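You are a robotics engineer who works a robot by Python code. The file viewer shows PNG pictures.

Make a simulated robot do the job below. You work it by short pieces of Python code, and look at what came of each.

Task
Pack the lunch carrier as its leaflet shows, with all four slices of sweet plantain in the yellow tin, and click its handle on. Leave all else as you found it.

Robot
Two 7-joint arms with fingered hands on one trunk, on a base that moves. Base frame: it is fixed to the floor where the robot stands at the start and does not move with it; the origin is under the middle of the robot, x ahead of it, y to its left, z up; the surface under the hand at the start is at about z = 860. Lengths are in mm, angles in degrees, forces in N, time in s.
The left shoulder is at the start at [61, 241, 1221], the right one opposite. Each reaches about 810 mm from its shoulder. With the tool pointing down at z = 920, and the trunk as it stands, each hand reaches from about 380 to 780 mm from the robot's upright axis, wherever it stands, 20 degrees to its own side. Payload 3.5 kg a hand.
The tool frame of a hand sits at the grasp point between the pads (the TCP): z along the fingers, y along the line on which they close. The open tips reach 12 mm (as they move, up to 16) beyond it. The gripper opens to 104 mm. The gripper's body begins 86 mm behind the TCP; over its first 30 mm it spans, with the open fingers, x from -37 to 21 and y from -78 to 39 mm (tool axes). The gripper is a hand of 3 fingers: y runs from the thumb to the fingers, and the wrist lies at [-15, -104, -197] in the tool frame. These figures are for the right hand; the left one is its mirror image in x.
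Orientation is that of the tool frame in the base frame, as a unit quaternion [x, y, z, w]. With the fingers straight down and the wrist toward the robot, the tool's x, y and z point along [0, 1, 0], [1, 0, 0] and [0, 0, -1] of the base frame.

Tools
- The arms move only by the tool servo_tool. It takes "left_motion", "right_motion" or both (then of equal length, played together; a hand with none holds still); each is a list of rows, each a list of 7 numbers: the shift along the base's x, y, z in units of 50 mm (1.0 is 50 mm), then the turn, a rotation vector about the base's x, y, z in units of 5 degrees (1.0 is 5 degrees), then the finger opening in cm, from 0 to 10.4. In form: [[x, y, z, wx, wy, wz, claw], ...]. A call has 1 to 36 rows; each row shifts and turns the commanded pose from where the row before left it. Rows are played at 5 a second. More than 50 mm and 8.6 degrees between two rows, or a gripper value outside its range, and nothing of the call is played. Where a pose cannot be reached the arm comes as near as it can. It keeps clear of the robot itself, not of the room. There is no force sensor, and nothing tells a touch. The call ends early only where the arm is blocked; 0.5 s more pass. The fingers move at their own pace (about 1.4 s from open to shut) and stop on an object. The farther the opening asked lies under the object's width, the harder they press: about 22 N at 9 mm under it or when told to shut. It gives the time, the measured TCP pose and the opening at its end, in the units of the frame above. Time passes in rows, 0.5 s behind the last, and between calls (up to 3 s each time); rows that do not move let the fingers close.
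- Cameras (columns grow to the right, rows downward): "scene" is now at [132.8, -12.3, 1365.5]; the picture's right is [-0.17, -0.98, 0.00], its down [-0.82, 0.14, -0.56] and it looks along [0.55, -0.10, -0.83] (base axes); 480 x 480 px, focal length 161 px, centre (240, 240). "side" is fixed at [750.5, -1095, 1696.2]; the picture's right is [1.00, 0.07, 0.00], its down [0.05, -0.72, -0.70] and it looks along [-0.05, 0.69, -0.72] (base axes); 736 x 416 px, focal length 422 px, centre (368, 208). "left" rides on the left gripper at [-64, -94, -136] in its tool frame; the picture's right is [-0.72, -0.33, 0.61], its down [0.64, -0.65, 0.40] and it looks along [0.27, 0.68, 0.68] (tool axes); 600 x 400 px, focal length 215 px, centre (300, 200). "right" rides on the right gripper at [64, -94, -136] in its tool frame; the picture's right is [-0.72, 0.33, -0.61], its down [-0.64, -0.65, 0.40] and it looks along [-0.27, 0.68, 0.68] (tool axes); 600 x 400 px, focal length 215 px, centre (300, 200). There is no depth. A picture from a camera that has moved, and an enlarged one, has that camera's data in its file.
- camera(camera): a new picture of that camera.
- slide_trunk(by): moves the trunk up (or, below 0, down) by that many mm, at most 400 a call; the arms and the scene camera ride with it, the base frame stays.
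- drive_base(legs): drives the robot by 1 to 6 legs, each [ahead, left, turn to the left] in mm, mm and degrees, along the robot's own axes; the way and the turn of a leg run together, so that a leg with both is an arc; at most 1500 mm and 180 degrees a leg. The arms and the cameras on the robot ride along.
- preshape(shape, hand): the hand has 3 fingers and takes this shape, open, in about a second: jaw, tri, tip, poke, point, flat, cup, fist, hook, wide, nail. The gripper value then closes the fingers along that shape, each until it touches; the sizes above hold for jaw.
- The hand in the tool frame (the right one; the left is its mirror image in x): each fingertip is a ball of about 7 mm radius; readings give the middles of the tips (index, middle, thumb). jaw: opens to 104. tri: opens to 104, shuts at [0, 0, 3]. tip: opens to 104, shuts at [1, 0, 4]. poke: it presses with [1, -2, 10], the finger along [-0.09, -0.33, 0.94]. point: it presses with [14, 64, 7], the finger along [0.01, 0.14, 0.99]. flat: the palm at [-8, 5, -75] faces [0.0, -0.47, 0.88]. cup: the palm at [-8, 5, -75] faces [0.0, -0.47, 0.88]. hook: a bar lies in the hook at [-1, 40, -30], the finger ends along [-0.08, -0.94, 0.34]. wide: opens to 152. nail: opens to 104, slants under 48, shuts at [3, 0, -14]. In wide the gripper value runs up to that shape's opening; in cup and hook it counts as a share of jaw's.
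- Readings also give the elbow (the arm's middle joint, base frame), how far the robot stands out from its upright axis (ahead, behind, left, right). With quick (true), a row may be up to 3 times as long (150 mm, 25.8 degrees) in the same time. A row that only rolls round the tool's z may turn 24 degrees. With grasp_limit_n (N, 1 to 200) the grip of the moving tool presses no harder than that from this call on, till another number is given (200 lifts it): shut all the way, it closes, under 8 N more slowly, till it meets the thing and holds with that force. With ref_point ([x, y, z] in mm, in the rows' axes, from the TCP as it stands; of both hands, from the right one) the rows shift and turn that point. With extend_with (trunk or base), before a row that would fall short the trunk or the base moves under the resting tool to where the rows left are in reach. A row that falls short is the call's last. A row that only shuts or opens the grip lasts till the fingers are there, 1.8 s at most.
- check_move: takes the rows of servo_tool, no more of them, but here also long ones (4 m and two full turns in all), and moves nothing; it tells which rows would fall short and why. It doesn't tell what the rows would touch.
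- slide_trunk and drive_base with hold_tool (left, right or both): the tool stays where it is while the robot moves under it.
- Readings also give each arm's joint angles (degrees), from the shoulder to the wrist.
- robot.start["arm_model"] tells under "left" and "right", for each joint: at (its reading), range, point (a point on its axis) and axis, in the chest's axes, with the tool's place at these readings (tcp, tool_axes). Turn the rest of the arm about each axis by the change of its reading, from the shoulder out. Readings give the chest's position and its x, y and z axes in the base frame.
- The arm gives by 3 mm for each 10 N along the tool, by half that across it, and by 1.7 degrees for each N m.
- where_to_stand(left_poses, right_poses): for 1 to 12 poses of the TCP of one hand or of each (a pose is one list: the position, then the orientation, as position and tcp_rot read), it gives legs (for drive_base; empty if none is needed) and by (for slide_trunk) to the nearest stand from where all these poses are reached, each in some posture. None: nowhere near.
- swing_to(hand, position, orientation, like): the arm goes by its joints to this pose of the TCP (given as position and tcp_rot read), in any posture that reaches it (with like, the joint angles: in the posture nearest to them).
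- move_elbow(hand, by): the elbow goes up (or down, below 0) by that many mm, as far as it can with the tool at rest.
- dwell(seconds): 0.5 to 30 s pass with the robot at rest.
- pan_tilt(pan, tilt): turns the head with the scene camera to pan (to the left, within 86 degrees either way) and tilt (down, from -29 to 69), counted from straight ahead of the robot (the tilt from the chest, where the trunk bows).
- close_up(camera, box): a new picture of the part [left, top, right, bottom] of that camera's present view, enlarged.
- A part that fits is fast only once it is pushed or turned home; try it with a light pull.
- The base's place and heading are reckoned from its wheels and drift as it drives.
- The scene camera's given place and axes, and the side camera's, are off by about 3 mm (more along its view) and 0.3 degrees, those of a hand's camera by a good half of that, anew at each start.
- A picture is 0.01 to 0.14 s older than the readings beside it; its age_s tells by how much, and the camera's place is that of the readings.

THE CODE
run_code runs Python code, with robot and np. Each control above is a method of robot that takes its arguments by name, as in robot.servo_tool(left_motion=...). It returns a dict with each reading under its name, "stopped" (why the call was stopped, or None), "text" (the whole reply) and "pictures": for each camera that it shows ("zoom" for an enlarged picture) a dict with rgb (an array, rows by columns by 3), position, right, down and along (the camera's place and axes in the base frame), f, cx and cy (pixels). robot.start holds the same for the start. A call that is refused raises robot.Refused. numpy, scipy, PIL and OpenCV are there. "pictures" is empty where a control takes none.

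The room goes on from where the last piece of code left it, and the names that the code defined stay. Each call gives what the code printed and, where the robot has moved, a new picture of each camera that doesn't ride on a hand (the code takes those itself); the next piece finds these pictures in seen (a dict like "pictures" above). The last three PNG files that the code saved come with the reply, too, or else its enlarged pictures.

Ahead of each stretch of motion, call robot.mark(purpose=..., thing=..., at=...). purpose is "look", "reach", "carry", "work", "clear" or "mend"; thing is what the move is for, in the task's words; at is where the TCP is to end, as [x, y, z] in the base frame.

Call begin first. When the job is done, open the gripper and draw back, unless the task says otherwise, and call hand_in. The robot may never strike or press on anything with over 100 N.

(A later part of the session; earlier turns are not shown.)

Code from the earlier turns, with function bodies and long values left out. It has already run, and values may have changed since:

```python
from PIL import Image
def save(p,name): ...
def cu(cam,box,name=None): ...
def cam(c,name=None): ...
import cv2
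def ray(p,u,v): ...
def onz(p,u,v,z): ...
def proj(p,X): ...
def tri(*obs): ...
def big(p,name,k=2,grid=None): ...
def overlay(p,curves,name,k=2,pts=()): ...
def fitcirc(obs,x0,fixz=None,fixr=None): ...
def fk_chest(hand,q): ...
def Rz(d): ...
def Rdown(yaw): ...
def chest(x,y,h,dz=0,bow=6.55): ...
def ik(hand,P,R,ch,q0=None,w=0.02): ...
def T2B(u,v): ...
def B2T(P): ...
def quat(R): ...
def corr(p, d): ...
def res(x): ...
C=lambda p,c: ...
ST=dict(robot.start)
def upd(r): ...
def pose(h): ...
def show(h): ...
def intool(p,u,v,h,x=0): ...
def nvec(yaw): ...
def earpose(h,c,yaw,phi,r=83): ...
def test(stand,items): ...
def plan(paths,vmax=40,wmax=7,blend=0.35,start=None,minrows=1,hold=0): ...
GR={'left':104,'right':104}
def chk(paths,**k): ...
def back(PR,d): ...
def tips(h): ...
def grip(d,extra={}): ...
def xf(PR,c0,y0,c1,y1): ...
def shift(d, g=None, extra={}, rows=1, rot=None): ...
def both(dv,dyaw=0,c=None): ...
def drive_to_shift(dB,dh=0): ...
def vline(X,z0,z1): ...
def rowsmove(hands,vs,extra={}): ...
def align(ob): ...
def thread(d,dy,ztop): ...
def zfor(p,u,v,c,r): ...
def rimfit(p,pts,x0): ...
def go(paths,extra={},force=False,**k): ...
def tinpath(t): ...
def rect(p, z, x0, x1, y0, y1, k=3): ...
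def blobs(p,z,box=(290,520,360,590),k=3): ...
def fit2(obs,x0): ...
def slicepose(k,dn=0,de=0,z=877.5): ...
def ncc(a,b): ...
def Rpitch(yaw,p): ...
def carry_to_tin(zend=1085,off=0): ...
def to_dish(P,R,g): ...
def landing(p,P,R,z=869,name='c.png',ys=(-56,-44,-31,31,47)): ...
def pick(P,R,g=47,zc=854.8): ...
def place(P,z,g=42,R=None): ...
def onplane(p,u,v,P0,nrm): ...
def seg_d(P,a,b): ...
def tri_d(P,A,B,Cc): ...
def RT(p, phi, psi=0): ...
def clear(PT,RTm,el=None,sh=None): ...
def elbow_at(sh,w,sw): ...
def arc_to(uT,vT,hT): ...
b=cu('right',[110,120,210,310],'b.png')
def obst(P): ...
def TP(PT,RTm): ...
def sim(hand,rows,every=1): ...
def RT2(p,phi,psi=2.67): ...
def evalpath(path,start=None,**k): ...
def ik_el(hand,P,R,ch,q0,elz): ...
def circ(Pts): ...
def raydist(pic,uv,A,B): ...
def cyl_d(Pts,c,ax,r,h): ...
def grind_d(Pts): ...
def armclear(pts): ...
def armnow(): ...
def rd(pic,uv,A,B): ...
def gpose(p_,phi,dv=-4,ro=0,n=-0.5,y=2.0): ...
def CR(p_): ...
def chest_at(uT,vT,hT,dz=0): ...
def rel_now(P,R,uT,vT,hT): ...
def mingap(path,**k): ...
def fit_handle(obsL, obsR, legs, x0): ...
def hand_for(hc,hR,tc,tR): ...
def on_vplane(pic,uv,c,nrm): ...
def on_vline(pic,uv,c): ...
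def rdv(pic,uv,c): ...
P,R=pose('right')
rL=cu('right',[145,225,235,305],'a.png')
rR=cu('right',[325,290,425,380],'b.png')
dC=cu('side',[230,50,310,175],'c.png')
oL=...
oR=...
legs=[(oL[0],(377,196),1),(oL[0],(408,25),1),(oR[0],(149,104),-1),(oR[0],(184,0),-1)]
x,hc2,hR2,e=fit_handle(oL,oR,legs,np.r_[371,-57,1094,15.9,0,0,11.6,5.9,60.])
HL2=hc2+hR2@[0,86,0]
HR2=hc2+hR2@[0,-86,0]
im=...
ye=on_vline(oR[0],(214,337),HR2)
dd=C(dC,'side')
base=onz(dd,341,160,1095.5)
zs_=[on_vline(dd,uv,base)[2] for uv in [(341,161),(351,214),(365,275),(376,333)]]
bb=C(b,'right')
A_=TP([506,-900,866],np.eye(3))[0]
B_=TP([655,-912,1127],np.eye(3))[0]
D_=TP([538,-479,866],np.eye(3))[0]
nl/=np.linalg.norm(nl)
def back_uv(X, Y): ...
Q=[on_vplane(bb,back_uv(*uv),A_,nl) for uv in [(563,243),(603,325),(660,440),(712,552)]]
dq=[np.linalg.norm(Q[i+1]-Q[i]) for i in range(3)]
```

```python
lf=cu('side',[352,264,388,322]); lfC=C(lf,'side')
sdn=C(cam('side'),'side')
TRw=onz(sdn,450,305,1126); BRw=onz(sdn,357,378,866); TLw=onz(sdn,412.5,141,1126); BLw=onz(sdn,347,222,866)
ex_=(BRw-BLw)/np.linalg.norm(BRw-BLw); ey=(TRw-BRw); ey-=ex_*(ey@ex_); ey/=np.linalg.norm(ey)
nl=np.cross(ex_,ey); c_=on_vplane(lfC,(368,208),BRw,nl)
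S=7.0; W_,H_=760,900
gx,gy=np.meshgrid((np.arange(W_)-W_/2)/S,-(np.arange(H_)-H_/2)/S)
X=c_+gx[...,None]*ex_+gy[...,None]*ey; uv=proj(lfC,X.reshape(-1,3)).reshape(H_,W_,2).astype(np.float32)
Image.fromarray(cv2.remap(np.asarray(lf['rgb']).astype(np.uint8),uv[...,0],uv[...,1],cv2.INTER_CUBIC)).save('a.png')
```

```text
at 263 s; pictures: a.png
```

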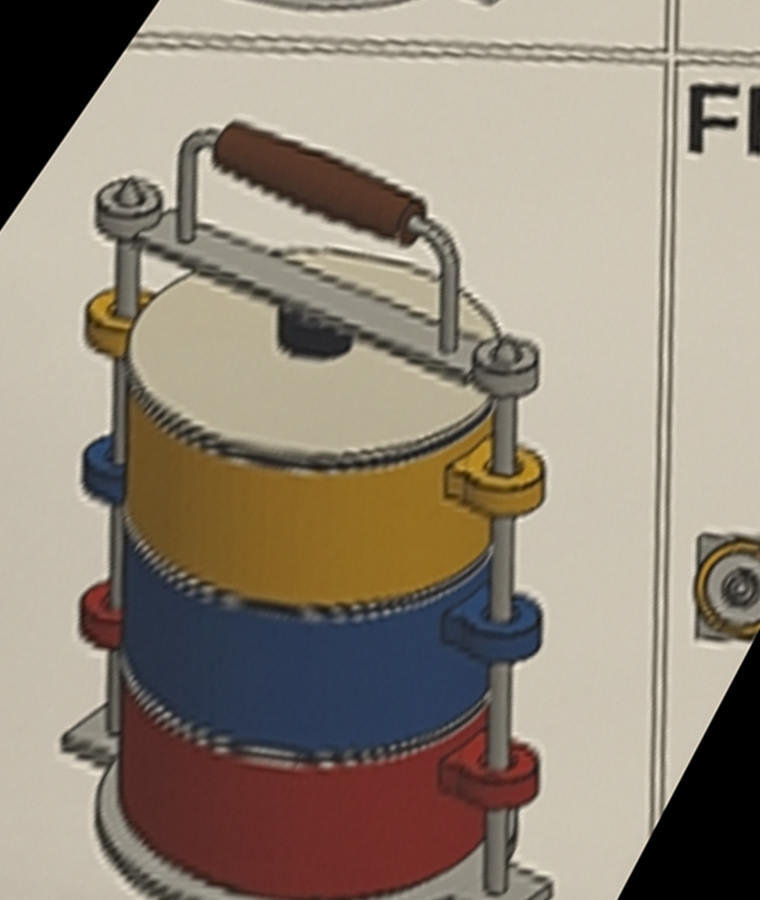

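```python
P,R=pose('right'); Pend=TP([335,-275,1245],np.eye(3))[0]
robot.mark(purpose='clear',thing='handle',at=[float(v) for v in Pend])
r=upd(robot.servo_tool(right_motion=[[0,0,-3/50,0,0,0,0],[0,0,-2.5/50,0,0,0,0],[0,0,0,0,0,0,4.0]])); GR['right']=40; show('right'); print(ST['right_fingertips'])
if ST['right_grip_width']>34:
    P,R=pose('right'); nb=Rz(16.2)@np.array([-0.55,0,0.835])
    r=go({'right':[(P+nb*50,R,42),(Pend,R,60)]},vmax=30,wmax=4)
f1=cu('side',[225,40,315,180],'a.png'); f2=cu('scene',[170,160,280,255],'b.png')
```

```text
right [ 372.5  -60.5 1132.1] yaw 13.0 z [ 0.319  0.657 -0.683] grip 39.7 q [73.9, 35.4, -87.8, 117.1, -5.4, -64.6, 114.1] elbow [276.4, -497.2, 1214.3] t 264.7
[[5.7, 26.4, 4.1], [-11.7, 26.5, 3.4], [-0.6, -28.2, 2.9]]
  err right [ 0.3 -0.2  0. ] 0.0 | right [ 389.6 -190.8 1245. ] yaw 13.0 z [ 0.319  0.657 -0.683] grip 58.9 q [86.2, 63.6, -79.3, 134.2, 19.2, -55.5, 103.8] elbow [237.2, -628.1, 1288.4] t 267.0
at 267 s; pictures: scene, side, a.png, b.png
```

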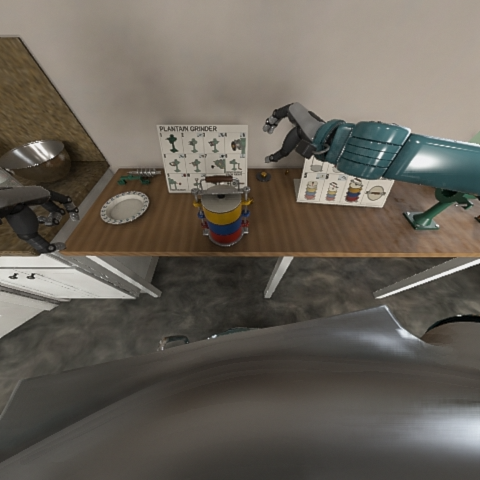

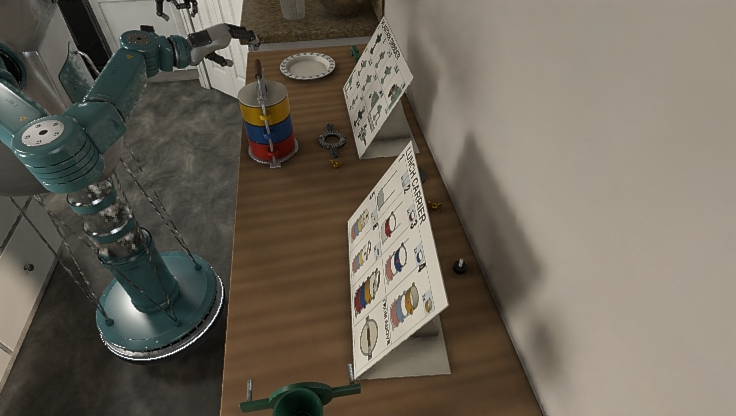

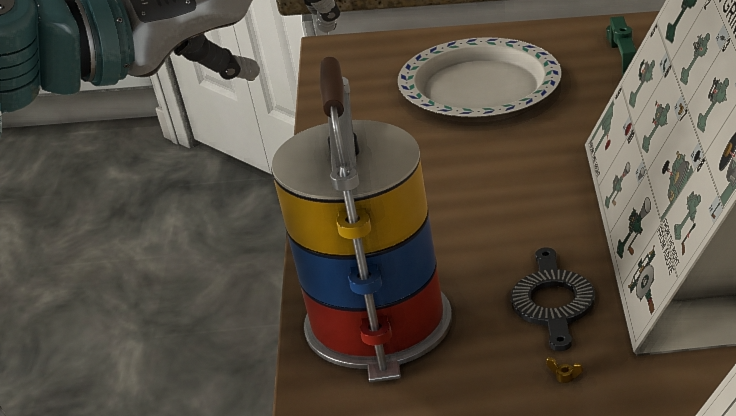

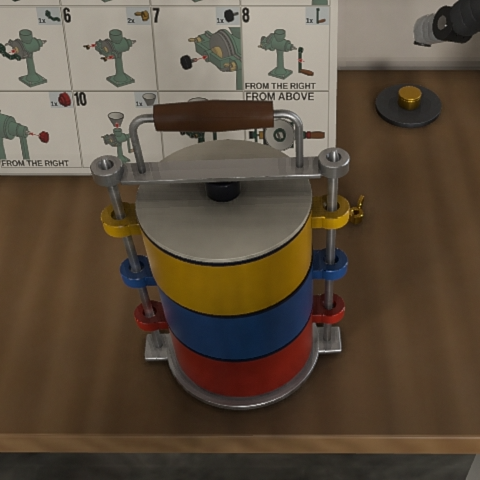

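```python
s0=robot.start['pictures']['side']; s1=cam('side')
A0=np.asarray(s0['rgb']).astype(np.uint8)[:,200:560]; A1=np.asarray(s1['rgb']).astype(np.uint8)[:,200:560]
Image.fromarray(cv2.resize(np.hstack([A0,A1]),None,fx=2,fy=2,interpolation=cv2.INTER_CUBIC)).save('a.png')
f3=cu('scene',[190,170,252,215],'b.png')
c0_=C(s0,'side')
for nm,o_,n_,zz in [('TR',(451,310),(450,305),1126),('BR',(357,383),(357,378),866),('TL',(413,143),(412.5,141),1126)]:
    print(nm,(B2T(onz(c0_,*n_,zz))-B2T(onz(c0_,*o_,zz))).round(1))
```

```text
TR [1.1 8.6 0. ]
BR [1.4 9.7 0. ]
TL [0.6 7.3 0. ]
at 267 s; pictures: a.png, b.png
```

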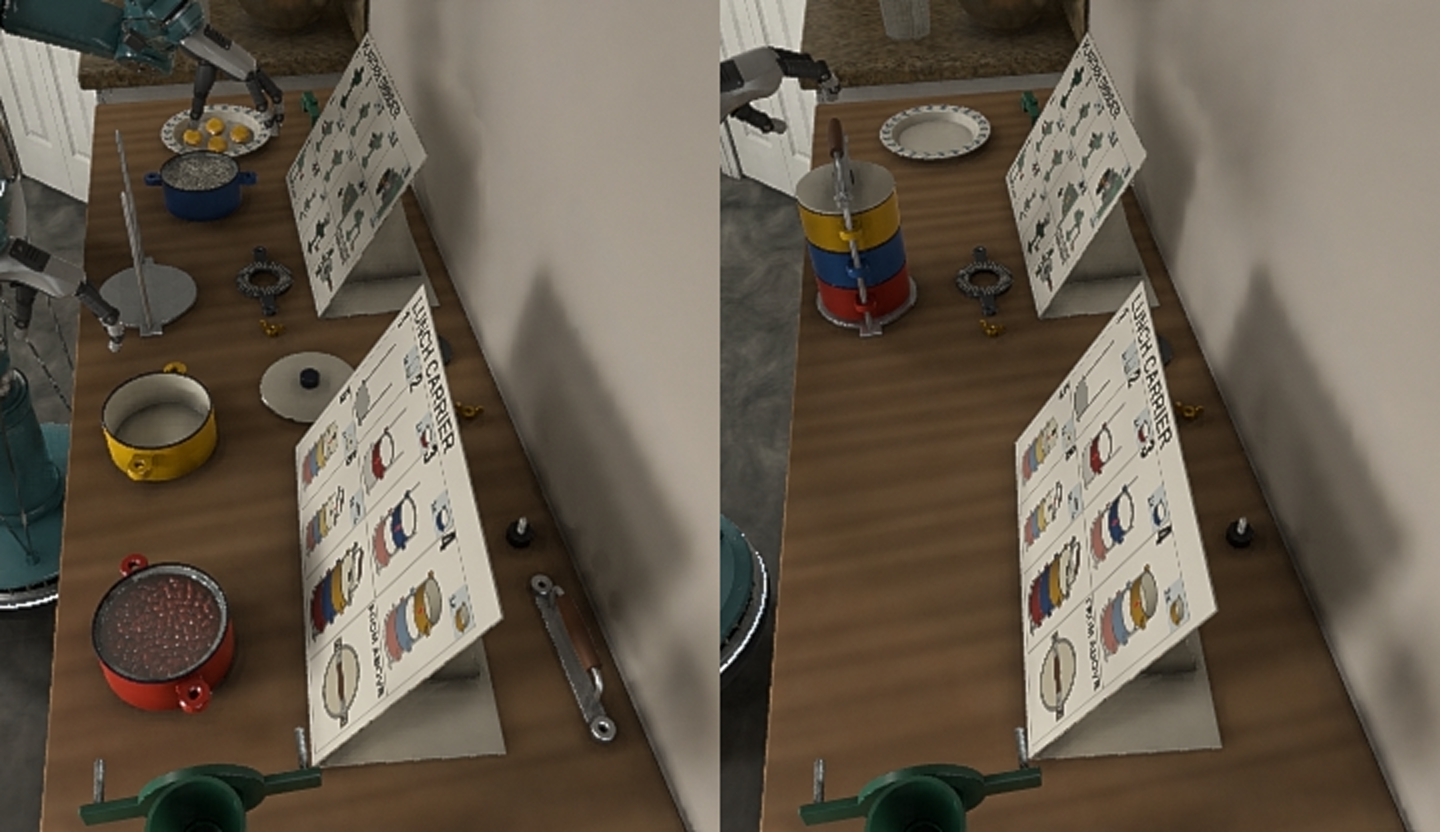

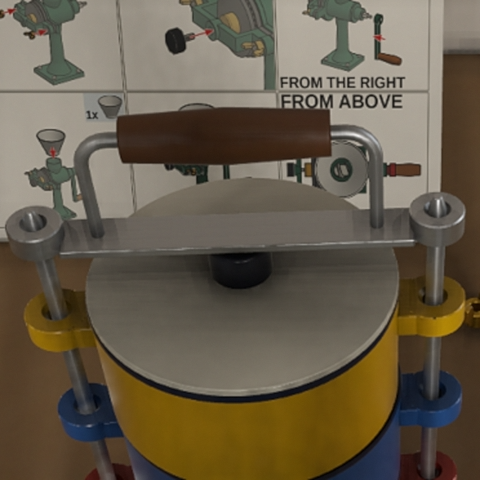

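Request:
hand_in()

```text
Handed in.
```

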